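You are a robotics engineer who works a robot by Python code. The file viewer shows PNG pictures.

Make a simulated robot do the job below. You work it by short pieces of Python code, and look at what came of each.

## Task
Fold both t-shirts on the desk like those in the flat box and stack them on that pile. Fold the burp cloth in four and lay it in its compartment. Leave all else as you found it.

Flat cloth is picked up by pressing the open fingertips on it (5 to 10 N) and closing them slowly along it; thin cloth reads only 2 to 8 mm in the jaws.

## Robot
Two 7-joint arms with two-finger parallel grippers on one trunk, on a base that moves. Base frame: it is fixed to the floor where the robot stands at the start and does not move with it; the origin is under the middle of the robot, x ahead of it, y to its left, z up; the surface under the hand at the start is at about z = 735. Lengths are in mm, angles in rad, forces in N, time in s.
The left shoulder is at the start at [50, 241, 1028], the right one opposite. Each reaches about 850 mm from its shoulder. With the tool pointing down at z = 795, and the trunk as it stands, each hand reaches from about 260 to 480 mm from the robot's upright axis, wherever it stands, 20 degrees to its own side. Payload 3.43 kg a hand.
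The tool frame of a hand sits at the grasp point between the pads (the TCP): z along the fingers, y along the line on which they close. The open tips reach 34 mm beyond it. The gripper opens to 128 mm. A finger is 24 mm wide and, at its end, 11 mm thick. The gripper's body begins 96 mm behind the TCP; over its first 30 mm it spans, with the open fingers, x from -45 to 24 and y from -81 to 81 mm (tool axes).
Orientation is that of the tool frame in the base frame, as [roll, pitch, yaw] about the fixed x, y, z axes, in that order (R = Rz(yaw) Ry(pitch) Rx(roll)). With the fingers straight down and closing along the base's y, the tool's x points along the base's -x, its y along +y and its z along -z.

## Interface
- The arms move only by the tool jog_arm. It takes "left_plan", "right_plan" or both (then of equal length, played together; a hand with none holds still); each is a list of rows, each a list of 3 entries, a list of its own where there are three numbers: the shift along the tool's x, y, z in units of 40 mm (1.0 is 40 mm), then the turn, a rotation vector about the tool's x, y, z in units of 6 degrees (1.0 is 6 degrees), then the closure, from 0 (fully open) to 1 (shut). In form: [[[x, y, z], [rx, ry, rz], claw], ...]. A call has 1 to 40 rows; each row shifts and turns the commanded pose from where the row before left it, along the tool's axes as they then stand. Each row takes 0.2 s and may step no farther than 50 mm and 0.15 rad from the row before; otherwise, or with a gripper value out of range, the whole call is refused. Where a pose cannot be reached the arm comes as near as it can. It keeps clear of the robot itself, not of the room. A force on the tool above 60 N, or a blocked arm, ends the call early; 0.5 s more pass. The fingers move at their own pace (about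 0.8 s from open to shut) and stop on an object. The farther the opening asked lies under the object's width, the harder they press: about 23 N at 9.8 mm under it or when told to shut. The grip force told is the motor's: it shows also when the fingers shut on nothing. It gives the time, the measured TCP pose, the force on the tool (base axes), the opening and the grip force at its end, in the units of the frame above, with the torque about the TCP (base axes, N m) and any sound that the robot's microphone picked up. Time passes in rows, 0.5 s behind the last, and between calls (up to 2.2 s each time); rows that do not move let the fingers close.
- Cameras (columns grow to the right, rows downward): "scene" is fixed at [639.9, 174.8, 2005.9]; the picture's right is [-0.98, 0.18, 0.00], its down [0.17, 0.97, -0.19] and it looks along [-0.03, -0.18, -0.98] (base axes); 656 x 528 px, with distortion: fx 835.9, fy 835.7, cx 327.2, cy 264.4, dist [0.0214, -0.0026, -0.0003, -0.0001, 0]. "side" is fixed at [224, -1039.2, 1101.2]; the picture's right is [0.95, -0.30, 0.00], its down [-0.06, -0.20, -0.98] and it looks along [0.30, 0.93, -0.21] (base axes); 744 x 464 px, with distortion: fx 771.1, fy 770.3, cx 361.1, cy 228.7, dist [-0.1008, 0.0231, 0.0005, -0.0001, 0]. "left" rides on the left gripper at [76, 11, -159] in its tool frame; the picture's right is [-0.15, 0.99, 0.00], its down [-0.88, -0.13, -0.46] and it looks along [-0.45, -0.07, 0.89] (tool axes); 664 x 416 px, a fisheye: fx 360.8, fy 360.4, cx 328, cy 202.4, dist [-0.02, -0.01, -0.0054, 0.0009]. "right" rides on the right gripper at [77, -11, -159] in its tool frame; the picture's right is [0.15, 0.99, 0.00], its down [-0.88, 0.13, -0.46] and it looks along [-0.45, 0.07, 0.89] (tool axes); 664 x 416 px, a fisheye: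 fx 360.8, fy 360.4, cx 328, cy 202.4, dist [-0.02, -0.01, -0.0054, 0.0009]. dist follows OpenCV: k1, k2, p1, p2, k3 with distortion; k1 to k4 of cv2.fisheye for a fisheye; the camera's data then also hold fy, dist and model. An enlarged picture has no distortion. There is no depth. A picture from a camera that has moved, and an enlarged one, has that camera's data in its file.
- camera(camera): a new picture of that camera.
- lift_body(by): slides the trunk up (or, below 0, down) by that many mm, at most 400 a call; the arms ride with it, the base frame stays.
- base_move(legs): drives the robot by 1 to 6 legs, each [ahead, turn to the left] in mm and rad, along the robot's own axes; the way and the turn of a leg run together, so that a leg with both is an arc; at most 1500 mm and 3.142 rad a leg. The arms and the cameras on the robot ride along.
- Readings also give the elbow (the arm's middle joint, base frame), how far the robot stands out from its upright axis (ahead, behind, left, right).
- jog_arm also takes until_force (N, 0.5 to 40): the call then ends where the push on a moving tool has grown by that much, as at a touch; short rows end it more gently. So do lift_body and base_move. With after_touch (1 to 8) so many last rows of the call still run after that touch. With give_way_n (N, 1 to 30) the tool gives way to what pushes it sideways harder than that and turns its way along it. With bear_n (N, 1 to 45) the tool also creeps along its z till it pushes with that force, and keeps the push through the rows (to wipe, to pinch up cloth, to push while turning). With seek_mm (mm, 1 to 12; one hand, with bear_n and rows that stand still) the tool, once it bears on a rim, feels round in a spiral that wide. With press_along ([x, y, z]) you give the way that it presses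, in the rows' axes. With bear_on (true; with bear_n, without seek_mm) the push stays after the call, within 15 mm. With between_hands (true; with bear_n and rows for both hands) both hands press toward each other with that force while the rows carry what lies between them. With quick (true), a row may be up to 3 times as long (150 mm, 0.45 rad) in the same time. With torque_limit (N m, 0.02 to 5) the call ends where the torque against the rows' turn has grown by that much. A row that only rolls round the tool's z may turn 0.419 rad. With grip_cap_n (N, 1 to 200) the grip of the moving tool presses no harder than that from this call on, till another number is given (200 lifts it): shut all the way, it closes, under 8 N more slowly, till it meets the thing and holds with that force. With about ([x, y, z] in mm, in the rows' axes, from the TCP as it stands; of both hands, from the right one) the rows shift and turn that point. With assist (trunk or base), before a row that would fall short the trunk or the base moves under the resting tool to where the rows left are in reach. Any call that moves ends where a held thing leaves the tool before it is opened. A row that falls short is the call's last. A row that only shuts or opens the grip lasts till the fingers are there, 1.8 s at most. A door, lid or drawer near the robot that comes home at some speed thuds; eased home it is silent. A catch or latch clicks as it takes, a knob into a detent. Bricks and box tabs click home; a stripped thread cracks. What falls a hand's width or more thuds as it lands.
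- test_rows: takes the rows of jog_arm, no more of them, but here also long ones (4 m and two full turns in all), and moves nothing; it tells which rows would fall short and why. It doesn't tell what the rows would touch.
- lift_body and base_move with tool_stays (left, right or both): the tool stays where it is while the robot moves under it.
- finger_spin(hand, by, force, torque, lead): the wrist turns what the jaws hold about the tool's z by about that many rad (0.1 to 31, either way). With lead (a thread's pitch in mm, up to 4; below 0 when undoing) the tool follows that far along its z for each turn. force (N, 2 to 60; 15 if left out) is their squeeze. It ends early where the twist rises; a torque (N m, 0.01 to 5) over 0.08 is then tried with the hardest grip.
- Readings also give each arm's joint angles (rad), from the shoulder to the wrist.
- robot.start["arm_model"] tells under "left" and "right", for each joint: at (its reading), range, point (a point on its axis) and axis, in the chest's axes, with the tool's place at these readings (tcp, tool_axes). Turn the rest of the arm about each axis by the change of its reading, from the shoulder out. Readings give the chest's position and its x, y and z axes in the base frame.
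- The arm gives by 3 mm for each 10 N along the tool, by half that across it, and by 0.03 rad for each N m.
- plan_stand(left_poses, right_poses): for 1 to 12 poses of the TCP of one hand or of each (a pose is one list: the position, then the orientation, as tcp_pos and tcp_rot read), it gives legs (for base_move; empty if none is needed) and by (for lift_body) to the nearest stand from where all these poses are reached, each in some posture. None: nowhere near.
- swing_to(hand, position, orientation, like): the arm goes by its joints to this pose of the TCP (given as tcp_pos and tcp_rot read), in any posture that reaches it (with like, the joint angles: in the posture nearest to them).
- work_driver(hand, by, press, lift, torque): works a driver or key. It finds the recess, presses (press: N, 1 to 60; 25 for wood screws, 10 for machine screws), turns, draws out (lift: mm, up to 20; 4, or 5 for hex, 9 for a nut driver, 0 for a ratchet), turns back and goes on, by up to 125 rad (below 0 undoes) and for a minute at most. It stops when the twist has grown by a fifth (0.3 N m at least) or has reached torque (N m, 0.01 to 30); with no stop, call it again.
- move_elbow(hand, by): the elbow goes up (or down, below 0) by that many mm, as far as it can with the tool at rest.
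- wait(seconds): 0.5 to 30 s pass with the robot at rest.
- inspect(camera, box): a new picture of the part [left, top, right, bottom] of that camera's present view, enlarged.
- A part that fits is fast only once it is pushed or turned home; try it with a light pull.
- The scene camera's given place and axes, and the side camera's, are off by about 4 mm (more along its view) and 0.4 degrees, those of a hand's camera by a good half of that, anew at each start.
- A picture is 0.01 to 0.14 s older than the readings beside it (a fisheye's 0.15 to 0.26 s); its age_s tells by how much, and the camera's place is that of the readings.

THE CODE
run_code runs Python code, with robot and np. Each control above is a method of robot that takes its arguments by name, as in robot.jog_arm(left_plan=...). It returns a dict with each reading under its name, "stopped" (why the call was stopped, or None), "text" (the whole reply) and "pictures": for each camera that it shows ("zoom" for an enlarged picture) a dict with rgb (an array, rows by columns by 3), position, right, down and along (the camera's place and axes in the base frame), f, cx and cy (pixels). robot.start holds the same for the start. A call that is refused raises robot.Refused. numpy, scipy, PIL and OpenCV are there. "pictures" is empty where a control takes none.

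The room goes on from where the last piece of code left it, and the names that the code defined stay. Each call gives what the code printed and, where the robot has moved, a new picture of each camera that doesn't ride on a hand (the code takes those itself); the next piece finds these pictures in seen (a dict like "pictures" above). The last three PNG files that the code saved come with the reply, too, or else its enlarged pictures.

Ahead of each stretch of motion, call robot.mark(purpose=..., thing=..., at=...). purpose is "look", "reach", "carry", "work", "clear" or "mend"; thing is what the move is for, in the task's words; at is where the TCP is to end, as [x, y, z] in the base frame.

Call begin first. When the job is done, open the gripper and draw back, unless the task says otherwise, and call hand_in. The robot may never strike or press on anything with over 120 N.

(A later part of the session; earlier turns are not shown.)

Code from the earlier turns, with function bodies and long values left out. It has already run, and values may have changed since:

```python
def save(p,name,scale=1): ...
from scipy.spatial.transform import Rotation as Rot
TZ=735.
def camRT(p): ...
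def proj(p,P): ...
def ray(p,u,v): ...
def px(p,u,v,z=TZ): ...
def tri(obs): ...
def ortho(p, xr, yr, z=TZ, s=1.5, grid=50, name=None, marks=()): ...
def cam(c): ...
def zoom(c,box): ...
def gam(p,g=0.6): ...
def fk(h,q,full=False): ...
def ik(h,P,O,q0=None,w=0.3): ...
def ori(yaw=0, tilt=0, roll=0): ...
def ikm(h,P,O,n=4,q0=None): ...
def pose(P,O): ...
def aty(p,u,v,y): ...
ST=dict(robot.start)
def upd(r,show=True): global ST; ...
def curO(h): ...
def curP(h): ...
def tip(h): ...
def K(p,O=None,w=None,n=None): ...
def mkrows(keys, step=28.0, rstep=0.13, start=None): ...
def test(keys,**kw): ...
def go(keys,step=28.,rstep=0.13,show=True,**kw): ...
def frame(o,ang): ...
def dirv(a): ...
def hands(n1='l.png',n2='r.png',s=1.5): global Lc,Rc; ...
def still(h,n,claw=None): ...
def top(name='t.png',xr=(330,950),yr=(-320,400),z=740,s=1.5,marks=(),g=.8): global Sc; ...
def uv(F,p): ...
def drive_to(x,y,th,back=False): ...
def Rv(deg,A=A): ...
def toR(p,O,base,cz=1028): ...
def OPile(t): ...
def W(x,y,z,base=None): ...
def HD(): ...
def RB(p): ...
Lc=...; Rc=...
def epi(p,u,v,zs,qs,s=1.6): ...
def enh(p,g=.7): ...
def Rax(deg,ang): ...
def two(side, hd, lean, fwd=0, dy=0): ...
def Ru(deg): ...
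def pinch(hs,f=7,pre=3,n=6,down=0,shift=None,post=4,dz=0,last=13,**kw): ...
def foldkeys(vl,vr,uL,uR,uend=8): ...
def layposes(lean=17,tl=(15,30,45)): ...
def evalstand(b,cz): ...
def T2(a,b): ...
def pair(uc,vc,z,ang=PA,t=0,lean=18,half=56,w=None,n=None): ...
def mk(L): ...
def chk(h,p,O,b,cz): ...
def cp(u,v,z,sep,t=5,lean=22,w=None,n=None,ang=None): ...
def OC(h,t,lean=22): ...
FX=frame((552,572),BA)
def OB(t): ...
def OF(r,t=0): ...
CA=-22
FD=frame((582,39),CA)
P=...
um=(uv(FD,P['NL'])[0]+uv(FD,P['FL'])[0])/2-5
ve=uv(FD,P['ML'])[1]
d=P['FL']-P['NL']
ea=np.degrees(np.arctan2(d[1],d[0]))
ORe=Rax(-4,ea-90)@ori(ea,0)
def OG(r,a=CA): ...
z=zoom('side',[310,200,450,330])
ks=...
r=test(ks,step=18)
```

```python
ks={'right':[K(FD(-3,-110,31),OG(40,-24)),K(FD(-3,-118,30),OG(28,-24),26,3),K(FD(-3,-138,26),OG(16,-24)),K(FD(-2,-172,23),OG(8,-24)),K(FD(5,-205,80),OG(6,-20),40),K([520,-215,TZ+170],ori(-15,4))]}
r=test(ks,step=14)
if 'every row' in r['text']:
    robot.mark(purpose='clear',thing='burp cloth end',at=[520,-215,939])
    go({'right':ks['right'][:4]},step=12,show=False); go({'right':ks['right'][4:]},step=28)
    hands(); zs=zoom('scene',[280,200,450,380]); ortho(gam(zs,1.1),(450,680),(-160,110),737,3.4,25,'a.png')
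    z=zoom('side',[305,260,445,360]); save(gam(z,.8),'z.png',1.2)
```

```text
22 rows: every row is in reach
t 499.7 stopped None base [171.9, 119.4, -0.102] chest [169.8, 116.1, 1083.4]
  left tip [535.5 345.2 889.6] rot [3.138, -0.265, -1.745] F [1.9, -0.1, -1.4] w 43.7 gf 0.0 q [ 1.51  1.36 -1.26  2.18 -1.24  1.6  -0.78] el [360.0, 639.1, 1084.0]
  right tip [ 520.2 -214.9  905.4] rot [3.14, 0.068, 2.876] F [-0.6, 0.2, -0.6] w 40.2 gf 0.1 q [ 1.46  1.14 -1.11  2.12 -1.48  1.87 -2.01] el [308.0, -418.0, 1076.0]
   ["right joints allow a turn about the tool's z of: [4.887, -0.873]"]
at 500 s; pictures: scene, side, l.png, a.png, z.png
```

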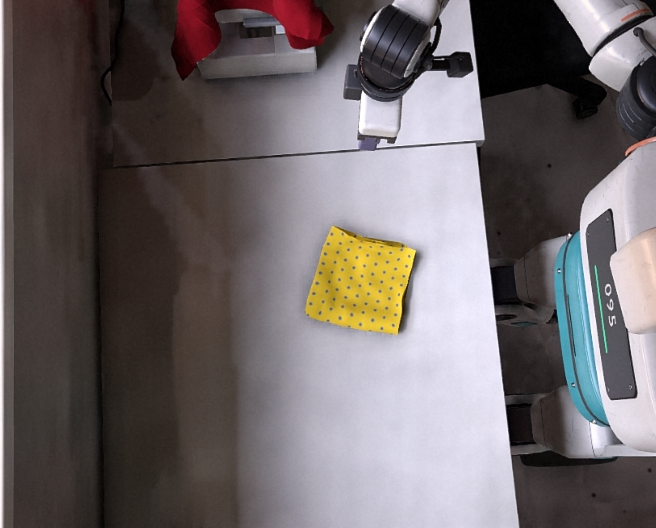

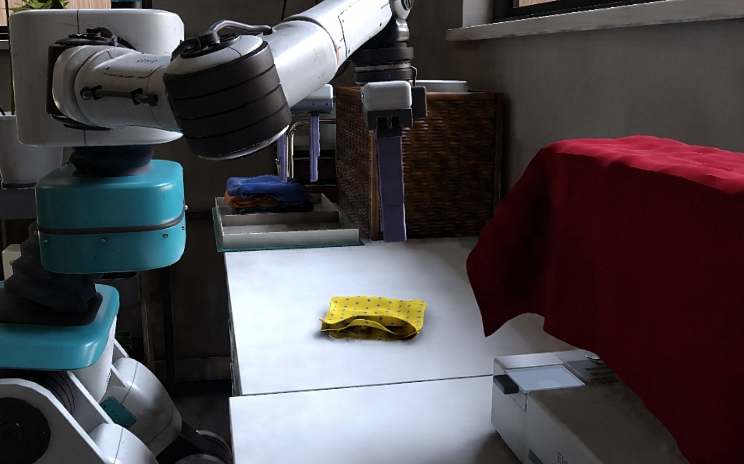

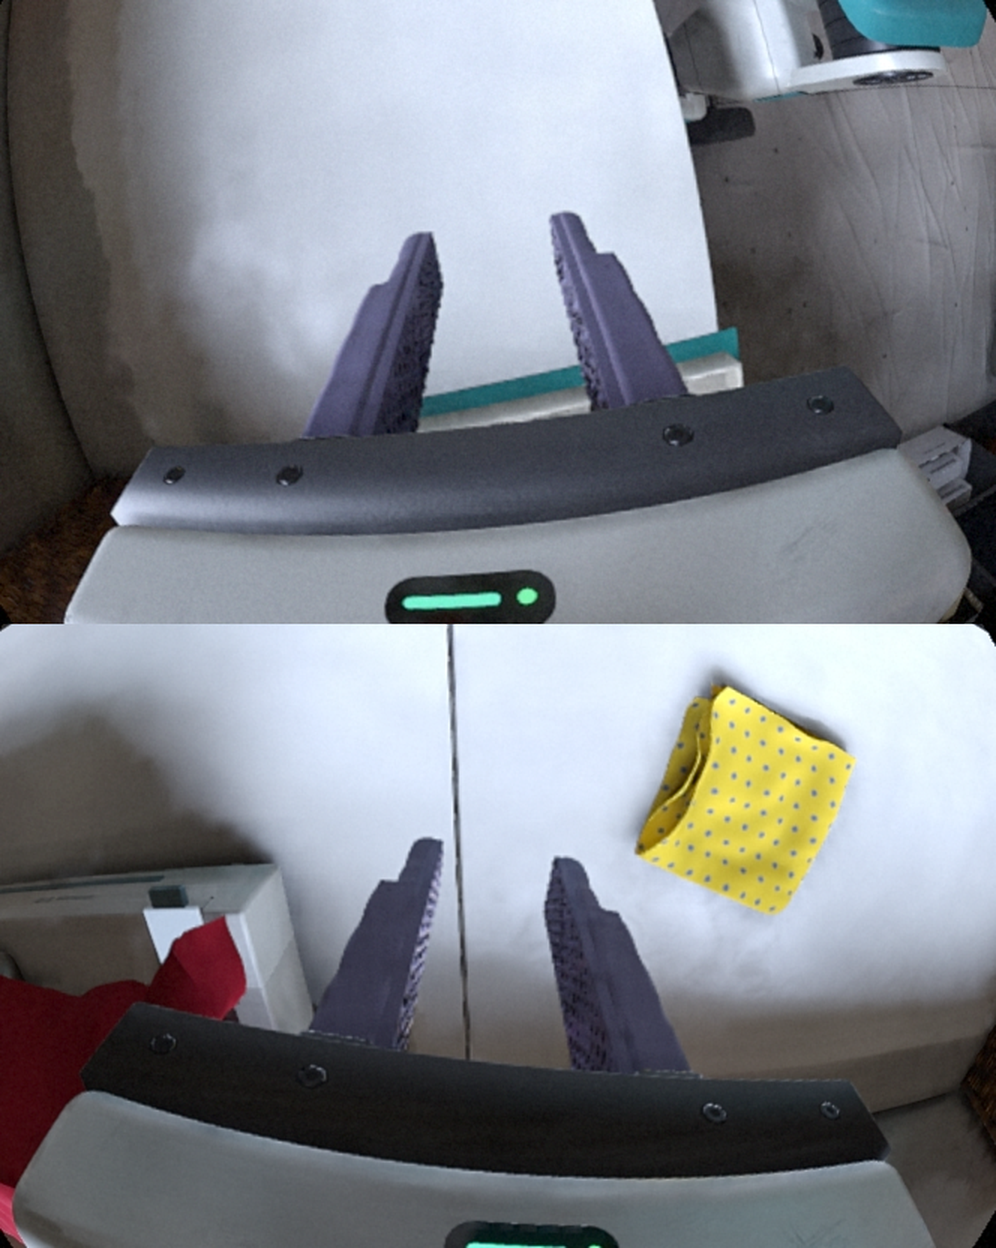

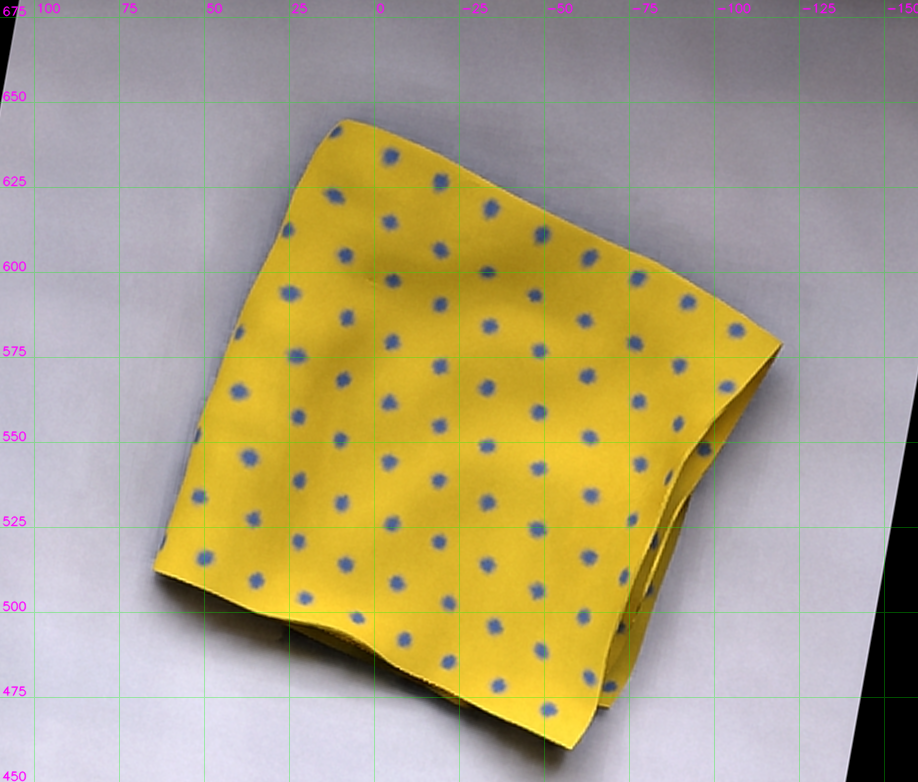

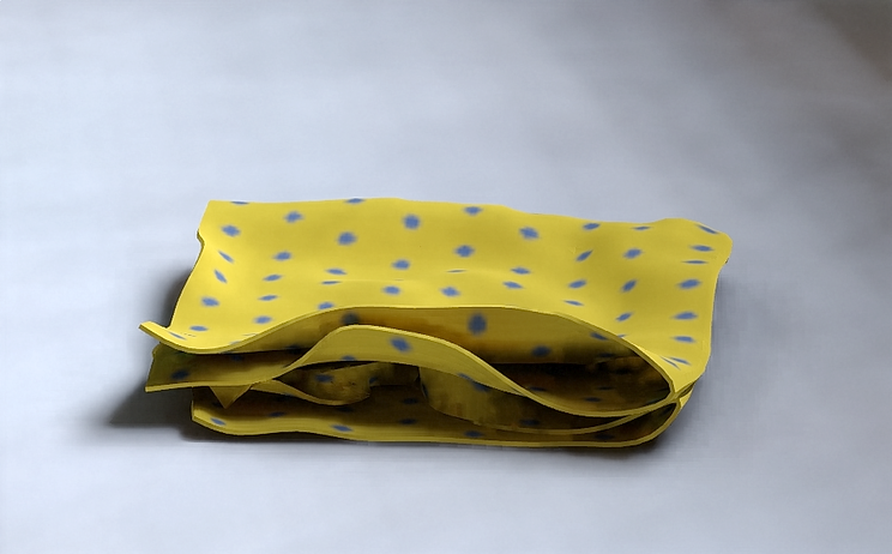

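```python
EA=-27; FE=frame((625,-45),EA)
OE=Rv(7,EA)@ori(EA+90,0)
ks={'left':[K([585,170,TZ+130],ori(70,0),54),K(FE(-15,20,85),OE),K(FE(-14,0,44))]}
r=test({'left':ks['left']+[K(FE(-14,0,3))]},step=28)
if 'every row' in r['text']:
    robot.mark(purpose='reach',thing='folded far edge of the burp cloth',at=list(map(float,FE(-30,0,38))))
    go(ks,step=28); hands()
```

```text
19 rows: every row is in reach
t 503.4 stopped None base [171.9, 119.4, -0.102] chest [169.8, 116.1, 1084.0]
  left tip [612.8 -38.5 779. ] rot [3.023, 0.002, -2.044] F [1.4, 1.0, 0.1] w 53.8 gf 0.0 q [ 1.48 -0.24 -1.56  0.9  -1.58  1.63 -0.79] el [528.0, 225.0, 1057.0]
  right tip [ 520.  -214.4  905.3] rot [3.142, 0.068, 2.876] F [-0.7, -0.7, -1.1] w 40.2 gf 0.0 q [ 1.46  1.14 -1.12  2.13 -1.48  1.87 -2.01] el [308.0, -418.0, 1076.0]
   ["left joints allow a turn about the tool's z of: [2.094, -3.665]"]
at 503 s; pictures: scene, side, l.png
```

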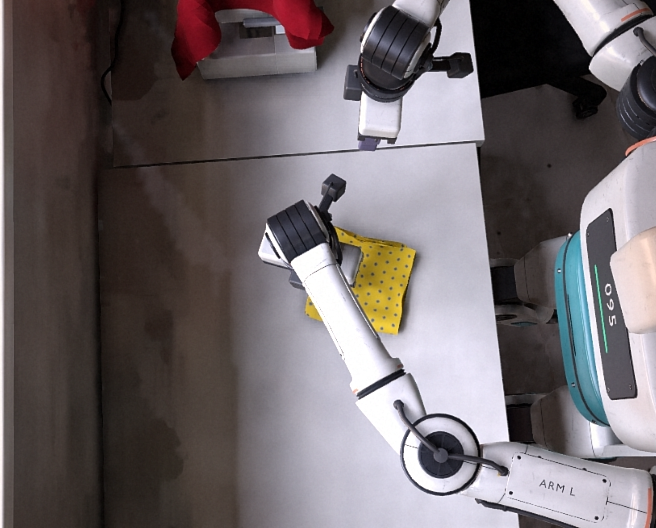

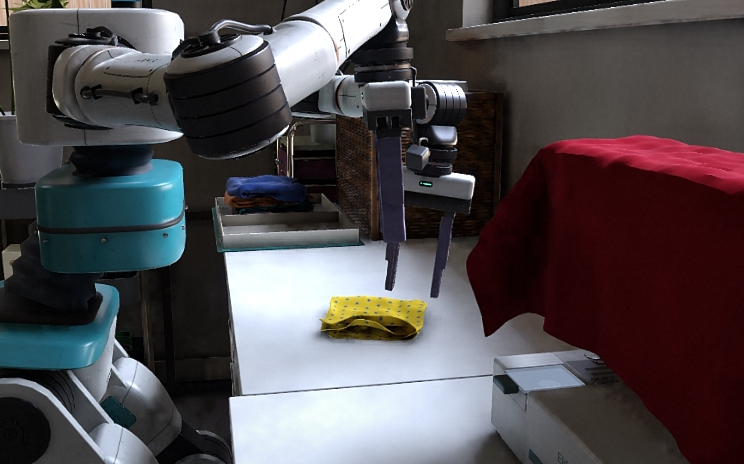

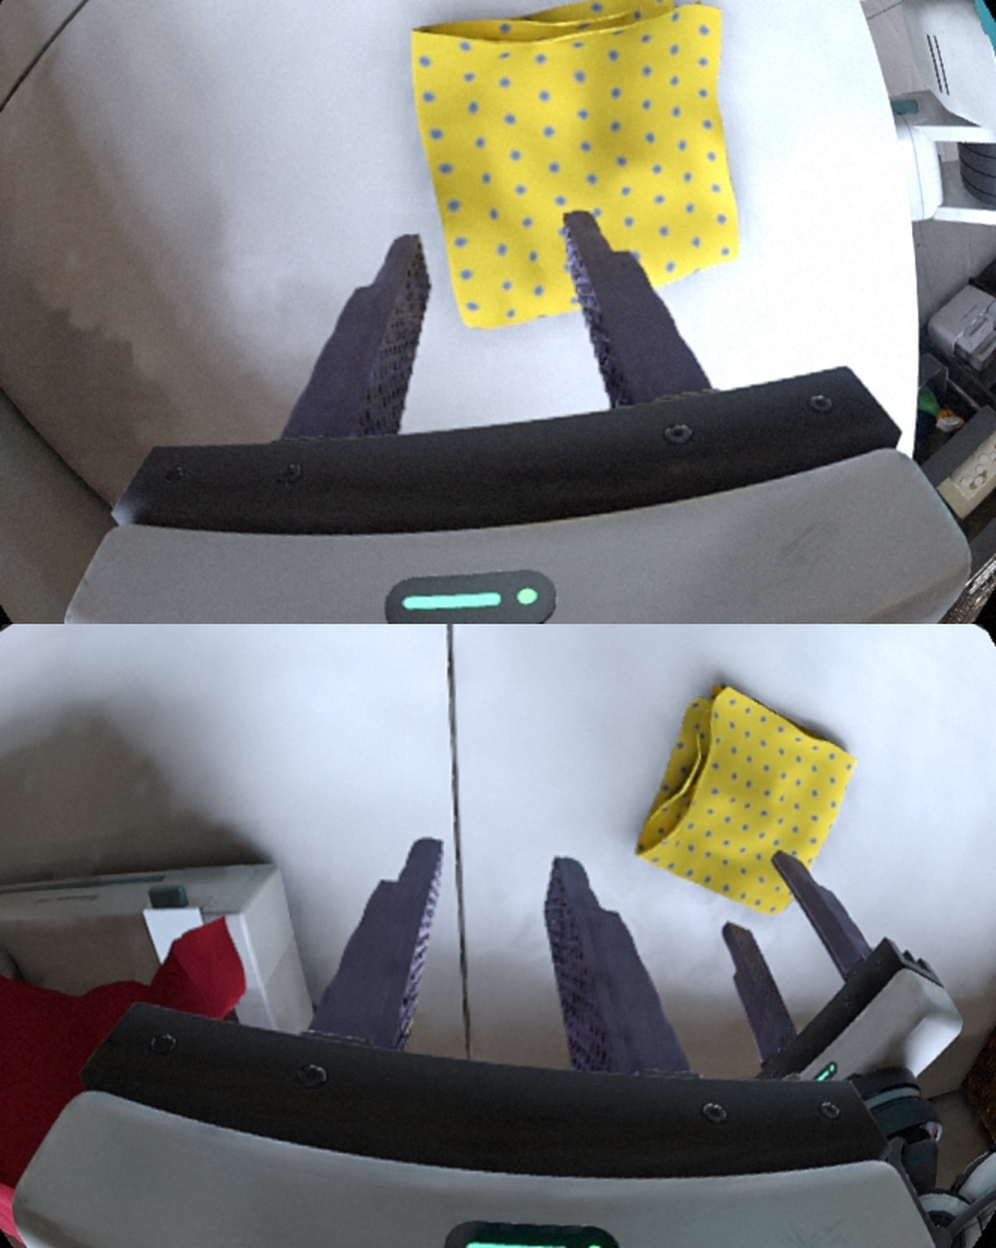

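```python
go({'left':[K(FE(-15,0,13))]},step=16,show=False)
pinch(['left'],f=7,down=6,shift={'left':18},n=6,last=24,post=6)
t0=uv(FE,tip('left')); print(t0)
hands(); save(Lc,'a.png',1.5)
robot.mark(purpose='carry',thing='burp cloth to its compartment',at=list(map(float,FX(-78,0,50))))
go({'left':[K(FE(t0[0]-4,0,35),Rv(3,EA)@ori(EA+90,0)),K(FE(t0[0]-22,0,75),ori(EA+90,0))]},step=16)
hands(); z=zoom('side',[300,230,450,360]); save(gam(z,.8),'z.png',1.2)
```

```text
t 508.3 stopped None base [171.9, 119.4, -0.102] chest [169.4, 116.2, 1084.0]
  left tip [594.4 -29.8 739.2] rot [3.021, -0.002, -2.039] F [1.9, -0.9, 6.9] w 7.8 gf 14.8 q [ 1.41 -0.19 -1.6   1.02 -1.61  1.56 -0.72] el [532.0, 241.0, 1035.1]
  right tip [ 519.7 -214.4  905.3] rot [-3.142, 0.07, 2.876] F [-0.6, -0.2, -0.8] w 40.2 gf 0.1 q [ 1.46  1.14 -1.12  2.13 -1.48  1.87 -2.01] el [308.0, -418.0, 1076.0]
   ["left joints allow a turn about the tool's z of: [2.269, -3.665]"]
[-34.1  -0.4]
t 509.6 stopped None base [171.9, 119.4, -0.102] chest [169.7, 116.1, 1084.0]
  left tip [574.9 -19.2 806.6] rot [-3.136, 0.007, -2.046] F [1.9, -0.3, -2.0] w 3.7 gf 5.9 q [ 1.53 -0.06 -1.55  1.39 -1.62  1.59 -0.49] el [548.0, 279.0, 1072.0]
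  right tip [ 519.9 -214.5  905.3] rot [3.14, 0.068, 2.876] F [-0.1, -0.1, -0.5] w 40.2 gf 0.1 q [ 1.46  1.14 -1.11  2.13 -1.48  1.87 -2.01] el [308.0, -418.0, 1076.0]
   ["left joints allow a turn about the tool's z of: [2.443, -3.491]"]
at 510 s; pictures: scene, side, a.png, l.png, z.png
```

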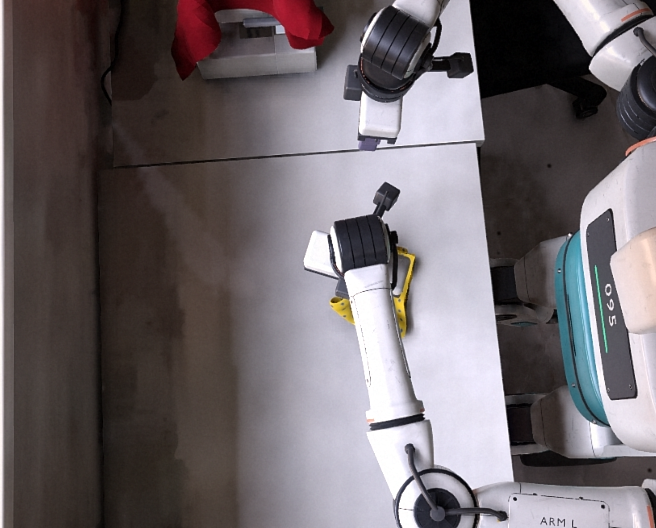

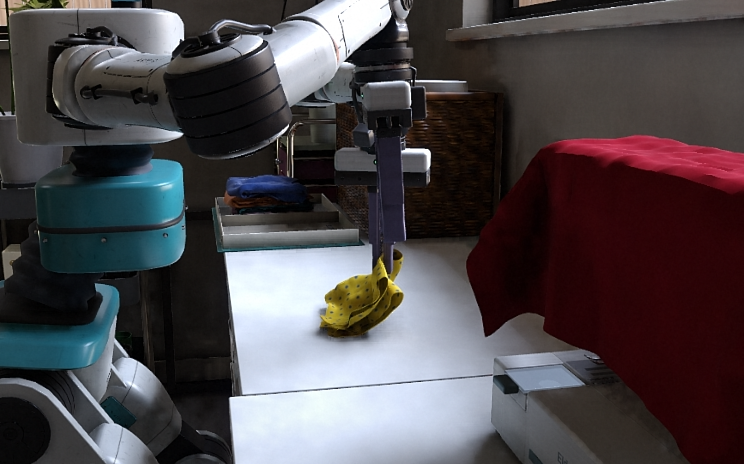

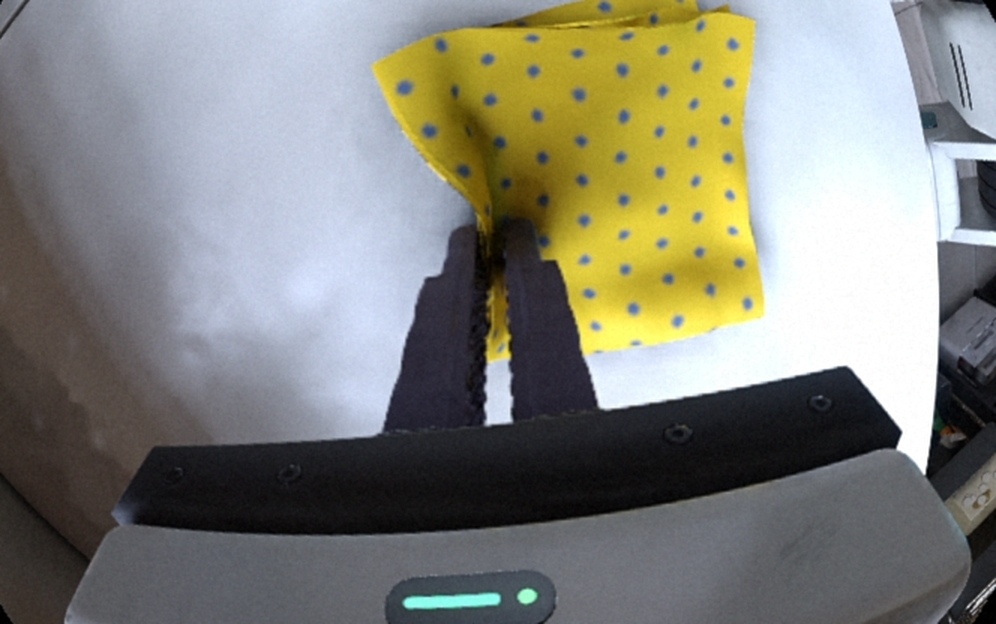

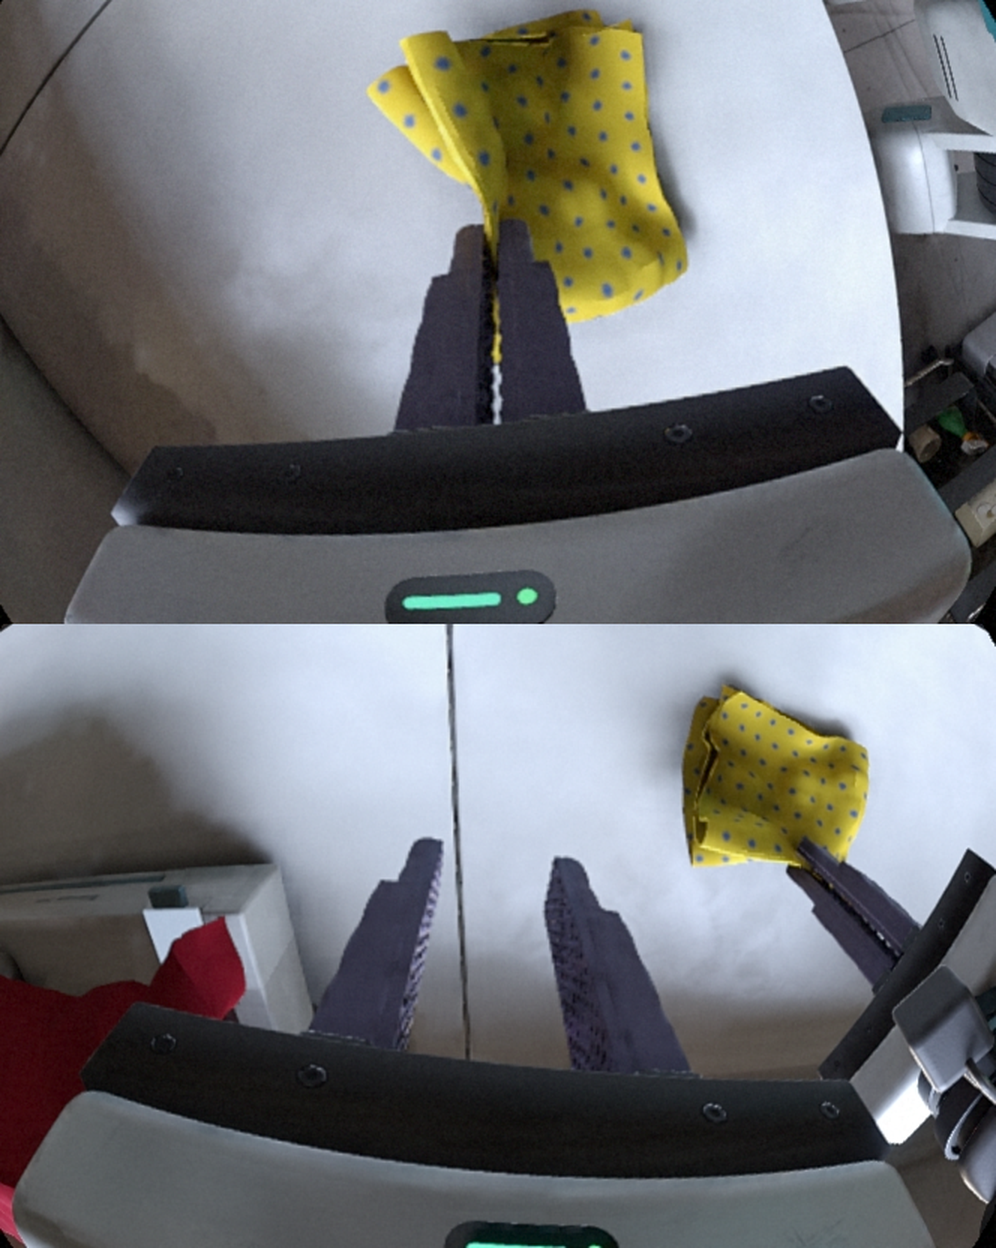

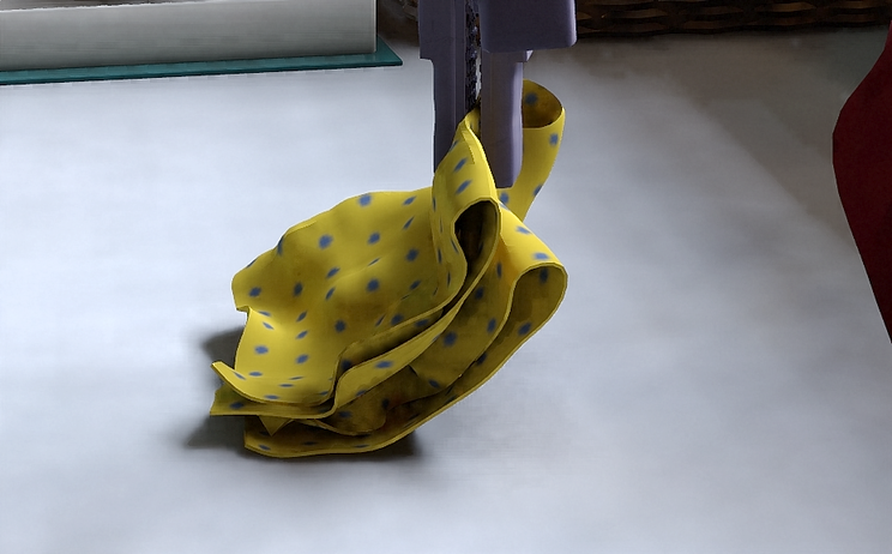

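```python
zl=zoom('left',[220,0,470,250]); save(zl,'a.png',1.4)
zr=zoom('right',[440,30,600,200]); save(zr,'b.png',1.4)
for nm,a,b in [('top loop end',(420,33),(480,198)),('bottom loop end',(378,80),(553,268))]:
    p,e=tri([(Lc,a[0]/1.5,a[1]/1.5),(z,b[0]/1.2,b[1]/1.2)]); print(nm,p.round(0),uv(FE,p),round(p[2]-TZ),np.round(e,1))
print(uv(FE,tip('left')),tip('left')[2]-TZ)
```

```text
top loop end [ 548. -102.  820.] [-42.4 -85.6] 85 [5.4 5.4]
bottom loop end [ 574. -100.  793.] [-20.3 -72. ] 58 [5.2 5.2]
[-56.4   0.3] 71.60136470434657
at 510 s; pictures: a.png, b.png
```

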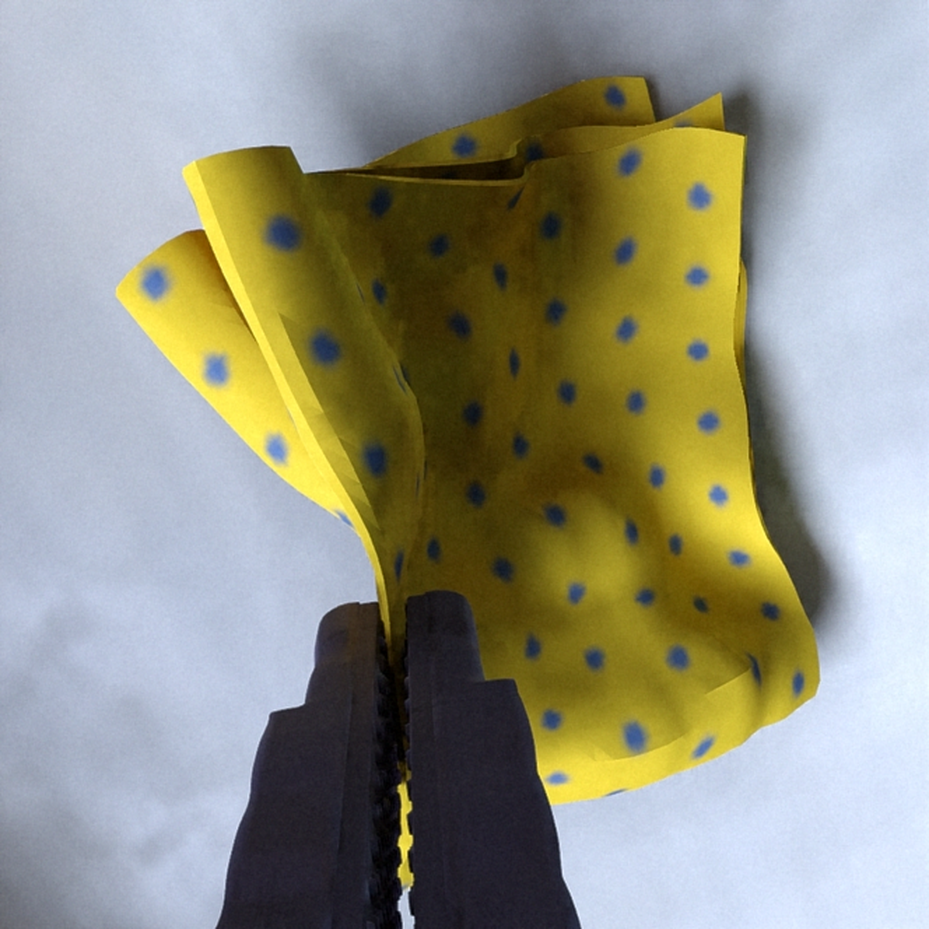

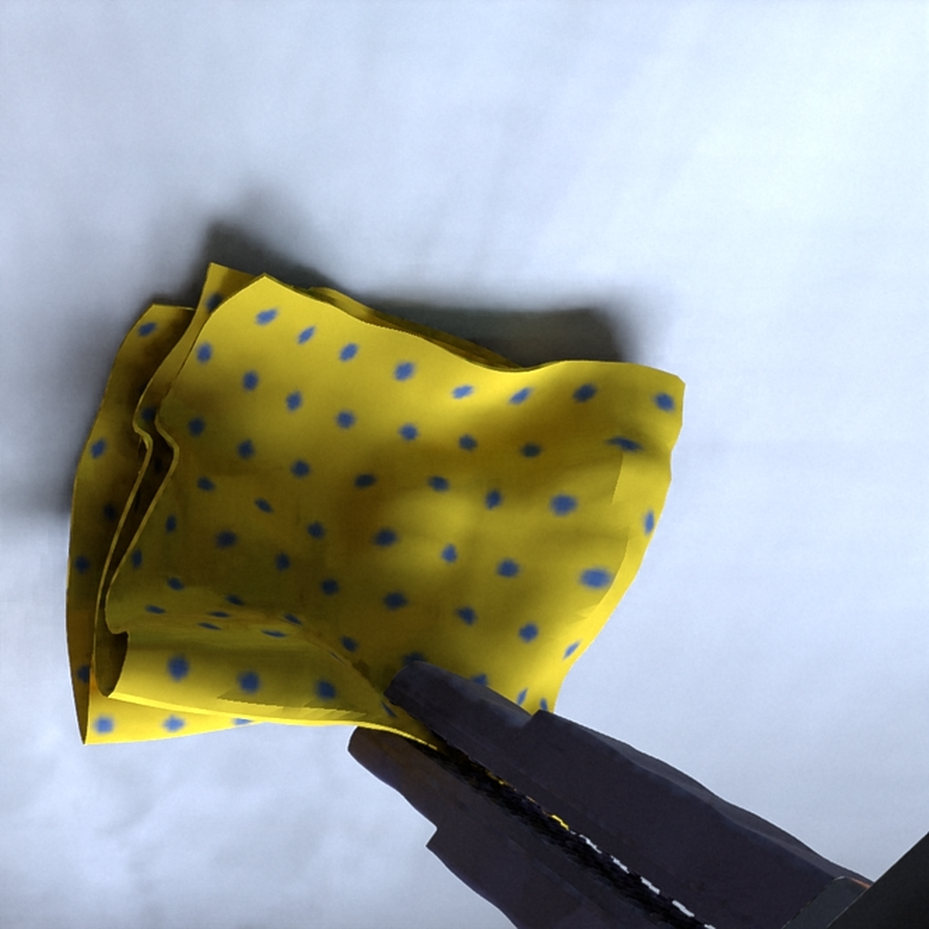

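```python
Sc=cam('scene'); Sd=cam('side')
print(tri([(Sc,333,31),(Sd,467,259)]), tri([(Sc,316,72),(Sd,493,358)]))
for zz in (1000,1050): print(zz,px(Sd,545,143,zz) if zz<1090 else '', px(Sc,285,22,zz))
OK_=Rv(28,EA)@two('right',EA,33)
pg=FE(-45,-57,42); zt=OK_[:,2]
ks={'right':[K(FE(-8,-165,140),Rv(14,EA)@ori(-75,-16),60),K(pg-zt*70,OK_,70),K(pg)]}
r=test(ks,step=22)
b=ST['robot x, y, heading']; q=np.array(ST['right_joint angles'])
for k in ks['right']:
    O=k['O'] if k['O'] is not None else OK_
    P_,O_=toR(k['p'],O,b,1084); q,e=ik('right',P_,O_,q); pts=fk('right',q,True)[2]
    print(round(e,1),[(Rot.from_euler('z',b[2]).apply(pts[i])+[b[0],b[1],1084]).round(0).tolist() for i in (3,5)])
```

```text
(array([ 543.78727181, -360.22447582,  907.95337991]), [np.float64(7.526180246834528), np.float64(7.52618024683434)]) (array([ 575.09868941, -354.82857625,  796.23915782]), [np.float64(12.233034276400817), np.float64(12.233034276401119)])
1000 [ 749.13830308 -172.10185837 1000.        ] [ 604.55285104 -335.30633292 1000.        ]
1050 [ 489.68261974 -600.51003111 1050.        ] [ 606.30984224 -309.95061501 1050.        ]
21 rows: every row is in reach
0.0 [[343.0, -398.0, 1056.0], [617.0, -288.0, 1115.0]]
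0.0 [[314.0, -409.0, 1034.0], [594.0, -301.0, 1029.0]]
0.0 [[326.0, -399.0, 1012.0], [587.0, -255.0, 977.0]]
at 510 s; pictures: scene, side
```

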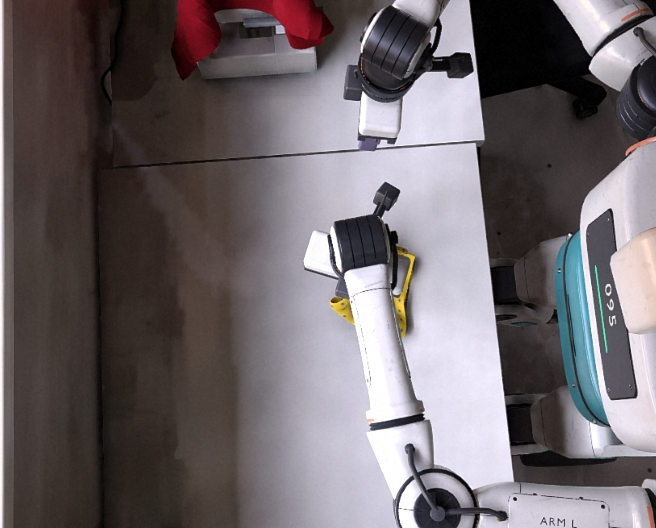

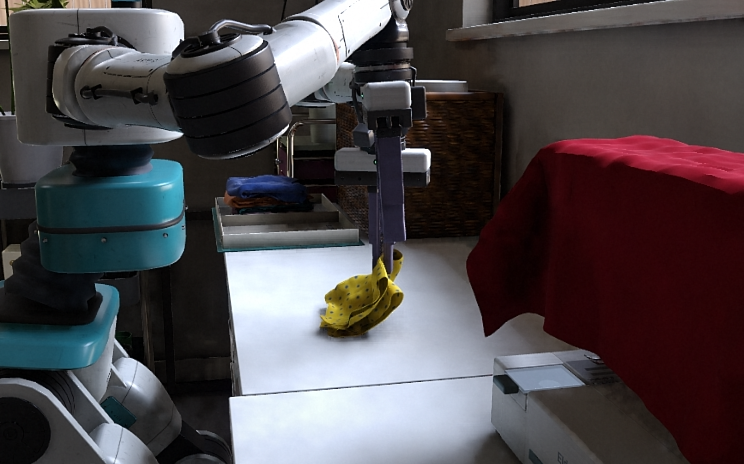

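```python
EB=-10; FE2=frame((585+56*np.cos(np.radians(EB)),115+56*np.sin(np.radians(EB))),EB)
OK_=Rv(28,EB)@two('right',EB,33); pg=FE2(-45,-57,42); zt=OK_[:,2]
ks={'left':[K([581,45,TZ+70],ori(72,0)),K(FE2(-56,0,70),ori(EB+90,0))],
    'right':[K([545,-150,TZ+160],ori(-55,-5),60),K(pg-zt*105+[0,-15,0],OK_,70)]}
r=test(ks,step=14)
q=np.array(ST['right_joint angles'])
for k in ks['right']:
    P_,O_=toR(k['p'],k['O'],b,1084); q,e=ik('right',P_,O_,q); pts=fk('right',q,True)[2]
    print(round(e,1),[(Rot.from_euler('z',b[2]).apply(pts[i])+[b[0],b[1],1084]).round(0).tolist() for i in (3,5)])
if 'every row' in r['text']:
    go(ks,step=14); hands(); z=zoom('side',[280,215,430,335]); save(gam(z,.8),'z.png',1.2)
```

```text
17 rows: every row is in reach
0.0 [[369.0, -384.0, 1072.0], [559.0, -169.0, 1164.0]]
0.0 [[430.0, -320.0, 1017.0], [696.0, -185.0, 1055.0]]
t 513.7 stopped None base [171.9, 119.4, -0.102] chest [169.7, 116.1, 1083.5]
  left tip [584.1 115.4 804.6] rot [3.136, -0.003, -1.742] F [1.4, -0.6, -1.6] w 3.7 gf 5.6 q [ 1.52  0.38 -1.54  1.79 -1.61  1.6  -0.23] el [549.0, 414.0, 1068.0]
  right tip [616.6 -21.3 854.8] rot [-2.574, -0.499, 1.105] F [-1.3, -1.0, 0.3] w 71.1 gf 0.1 q [ 1.31  0.62 -1.23  1.31 -1.09  1.61 -0.65] el [431.0, -320.0, 1022.0]
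   ["left joints allow a turn about the tool's z of: [2.618, -3.142]", "right joints allow a turn about the tool's z of: [4.189, -2.443]"]
at 514 s; pictures: scene, side, l.png, z.png
```

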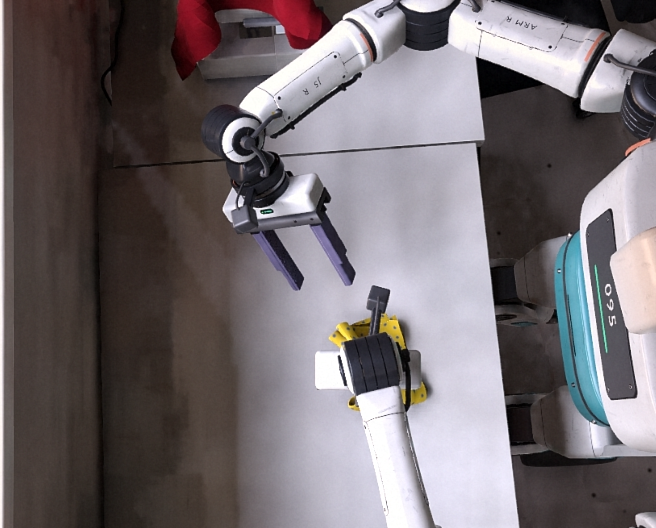

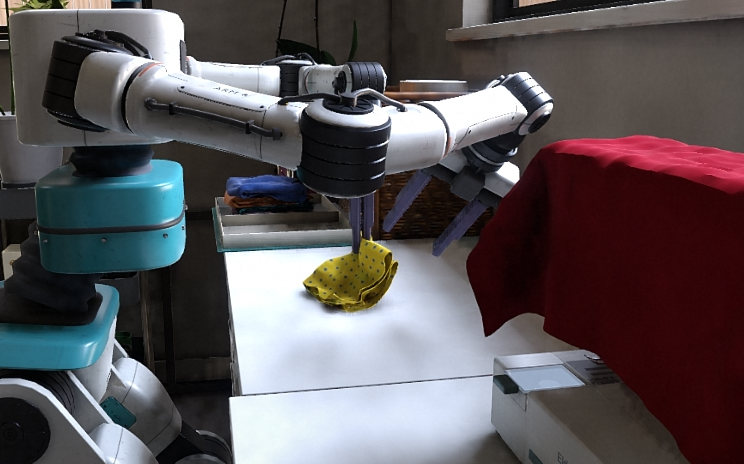

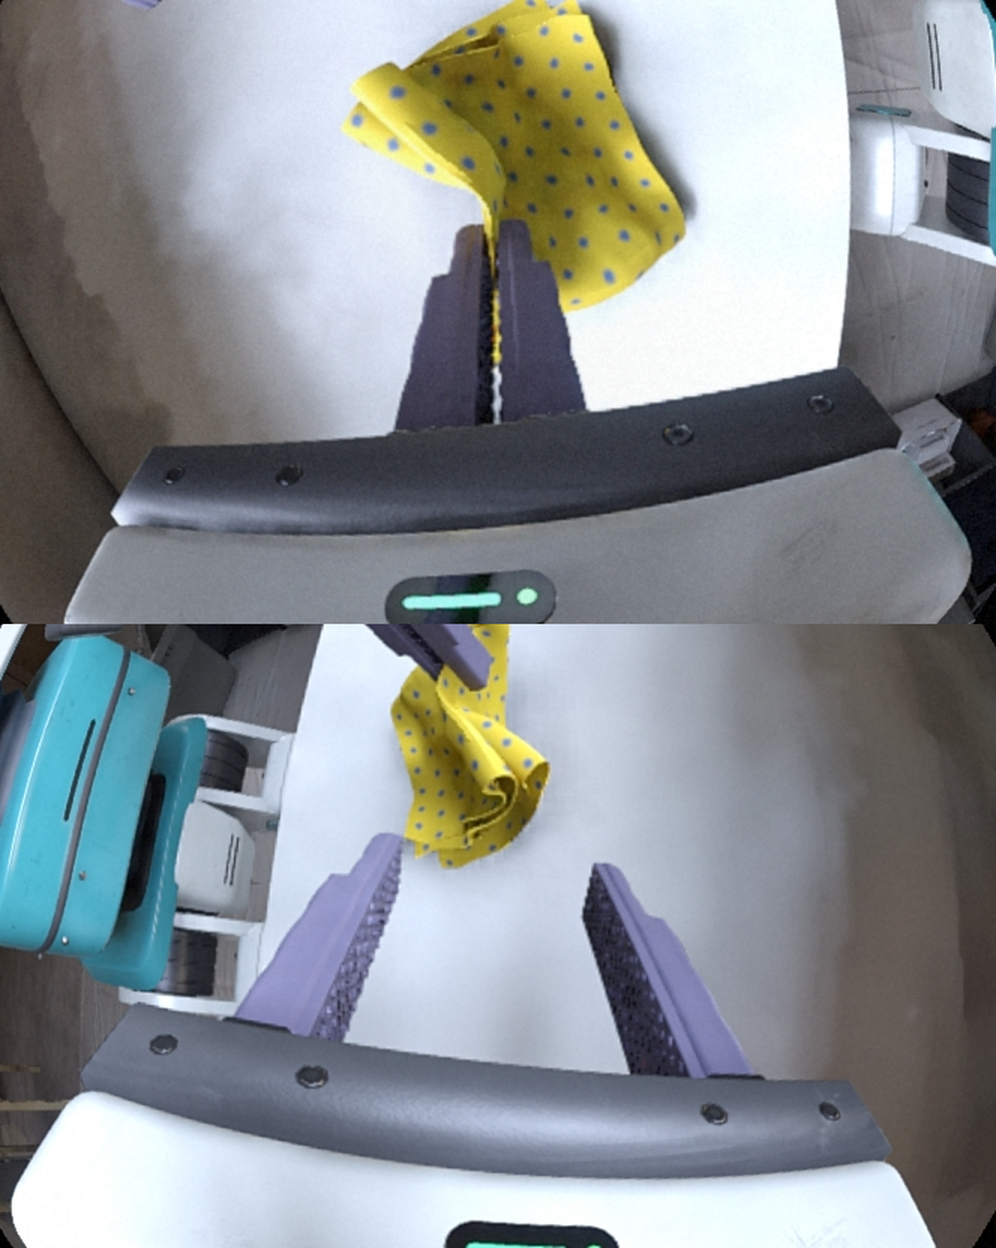

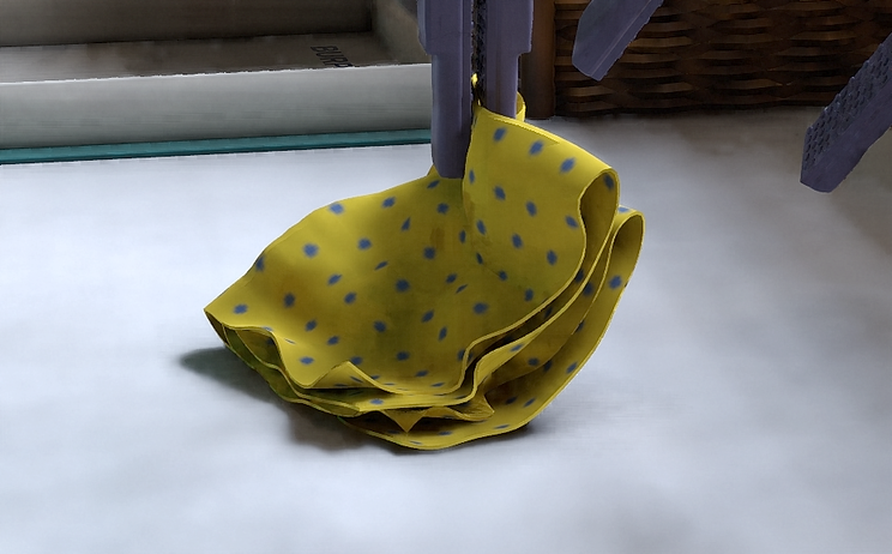

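```python
pts={}
for nm,a,c,s in [('top',(376,70),(500,780),(607,170)),('bottom',(349,122),(543,763),(635,211))]:
    p,e=tri([(Lc,a[0]/1.5,a[1]/1.5),(Rc,c[0]/1.5,(c[1]-624)/1.5),(z,s[0]/1.2,s[1]/1.2)]); pts[nm]=p
    p2,e2=tri([(Lc,a[0]/1.5,a[1]/1.5),(Rc,c[0]/1.5,(c[1]-624)/1.5)])
    print(nm,p.round(0),uv(FE2,p),round(p[2]-TZ),np.round(e,1),'|',uv(FE2,p2),round(p2[2]-TZ),np.round(e2,1))
p,e=tri([(Lc,497/1.5,48/1.5),(Rc,470/1.5,(835-624)/1.5)]); print('kink',uv(FE2,p),p[2]-TZ,e)
```

```text
top [605.  36. 817.] [-22.5 -74.8] 82 [8.6 2.8 7.7] | [-27.4 -72.7] 75 [4.3 4.3]
bottom [623.  50. 798.] [ -7.5 -57.4] 63 [5.8 2.4 5.5] | [-10.7 -56. ] 59 [3.1 3.1]
kink [-72.8 -77.4] 8.372769456170545 [np.float64(0.2958282113835848), np.float64(0.29582821138378784)]
at 514 s; pictures: none, as the robot has not moved
```

```python
EN=EB+27
OK_=Rv(22,EN)@two('right',EN,33); pg=FE2(-33,-52,40); zt=OK_[:,2]
ks={'right':[K(pg-zt*60,OK_,70),K(pg)]}
r=test(ks,step=16)
if 'every row' in r['text']:
    robot.mark(purpose='reach',thing='burp cloth, all four layers at the open end',at=list(map(float,pg-34*zt)))
    go(ks,step=16); hands(); z=zoom('side',[280,215,430,335]); save(gam(z,.8),'z.png',1.2)
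```

```text
9 rows: every row is in reach
t 515.9 stopped None base [171.9, 119.4, -0.102] chest [169.8, 116.1, 1083.5]
  left tip [584.4 115.4 804.5] rot [3.135, -0.002, -1.742] F [1.5, -0.3, -1.2] w 3.7 gf 5.6 q [ 1.52  0.38 -1.54  1.78 -1.61  1.6  -0.23] el [549.0, 414.0, 1068.0]
  right tip [598.8  60.2 774.8] rot [-2.695, -0.527, 1.621] F [0.3, -0.6, 0.3] w 71.1 gf 0.1 q [ 1.26  0.28 -1.33  1.09 -1.23  1.65 -1.05] el [474.0, -227.0, 995.0]
   ["right joints allow a turn about the tool's z of: [4.538, -1.92]"]
at 516 s; pictures: scene, side, l.png, z.png
```

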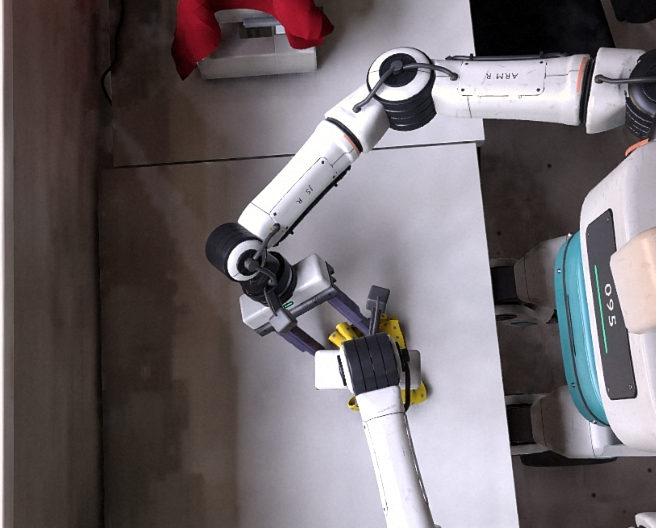

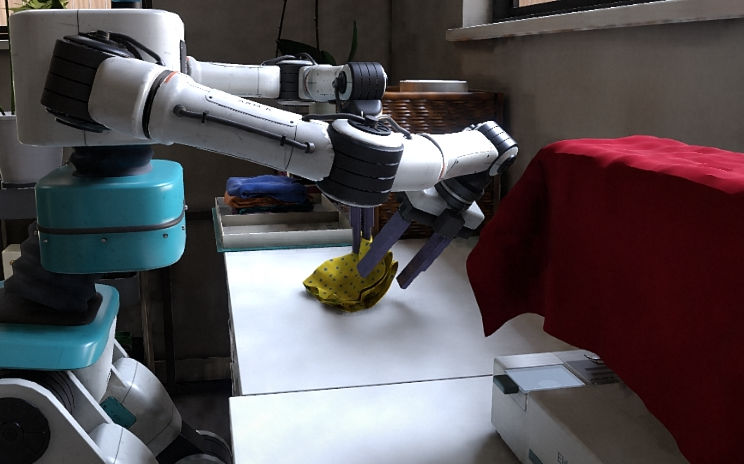

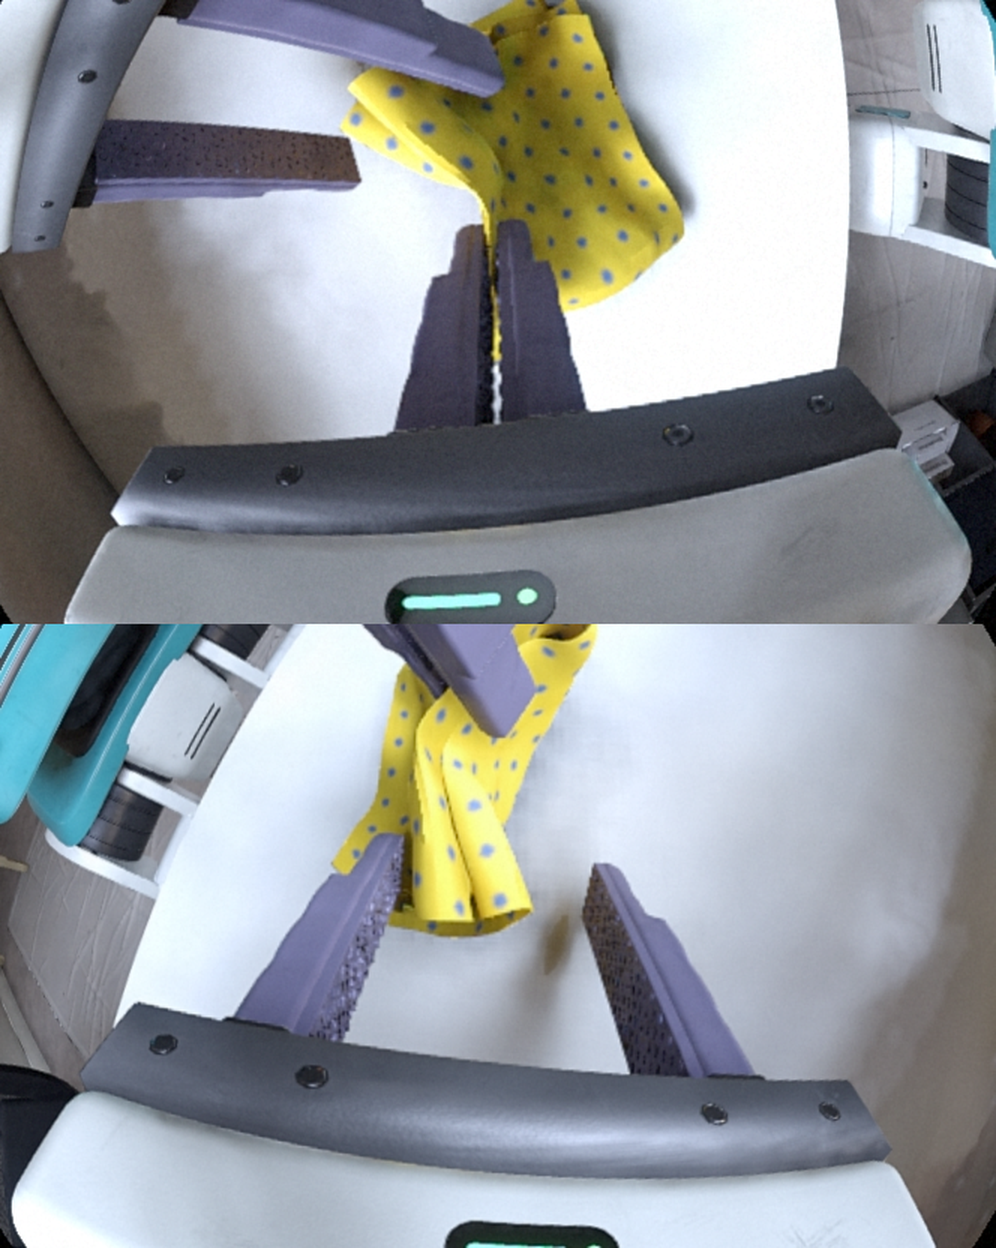

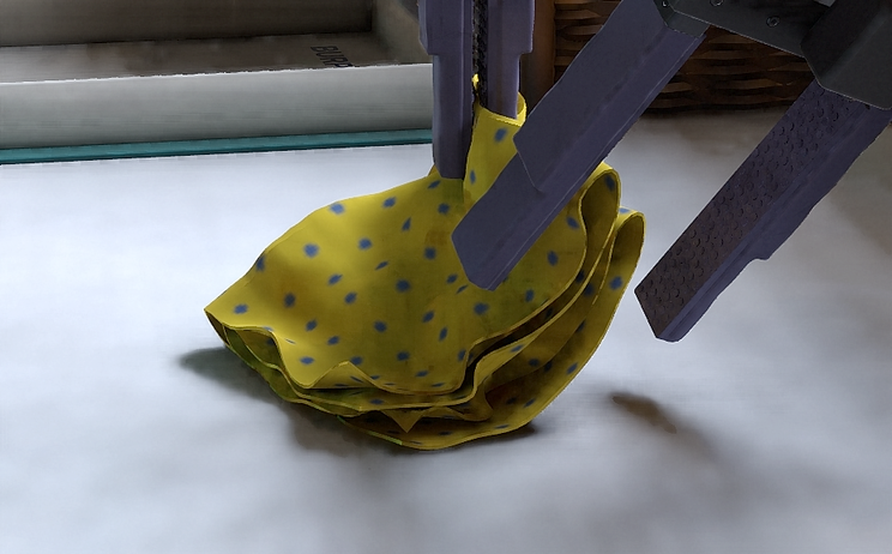

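```python
O=curO('right'); p1=tip('right')-8*O[:,1]+6*O[:,0]+2*O[:,2]
go({'right':[K(p1,None,0,4),K(p1,None,0,5)]})
print(uv(FE2,tip('right')),tip('right')[2]-TZ)
hands(); z=zoom('side',[280,215,430,335]); save(gam(z,.8),'z.png',1.2)
```

```text
t 518.3 stopped None base [171.9, 119.4, -0.102] chest [169.8, 116.1, 1084.1]
  left tip [584.5 115.3 804.4] rot [3.135, -0.002, -1.742] F [1.8, -0.4, -1.6] w 3.9 gf 6.5 q [ 1.52  0.38 -1.54  1.78 -1.61  1.6  -0.23] el [549.0, 414.0, 1068.0]
  right tip [590.8  63.4 779.2] rot [-2.695, -0.527, 1.63] F [-1.1, 0.2, 0.1] w 4.6 gf 23.0 q [ 1.27  0.3  -1.36  1.14 -1.21  1.63 -1.03] el [474.0, -232.0, 999.0]
   ["right joints allow a turn about the tool's z of: [4.189, -1.92]"]
[-41.3 -49.8] 44.19527566698014
at 518 s; pictures: scene, side, l.png, z.png
```

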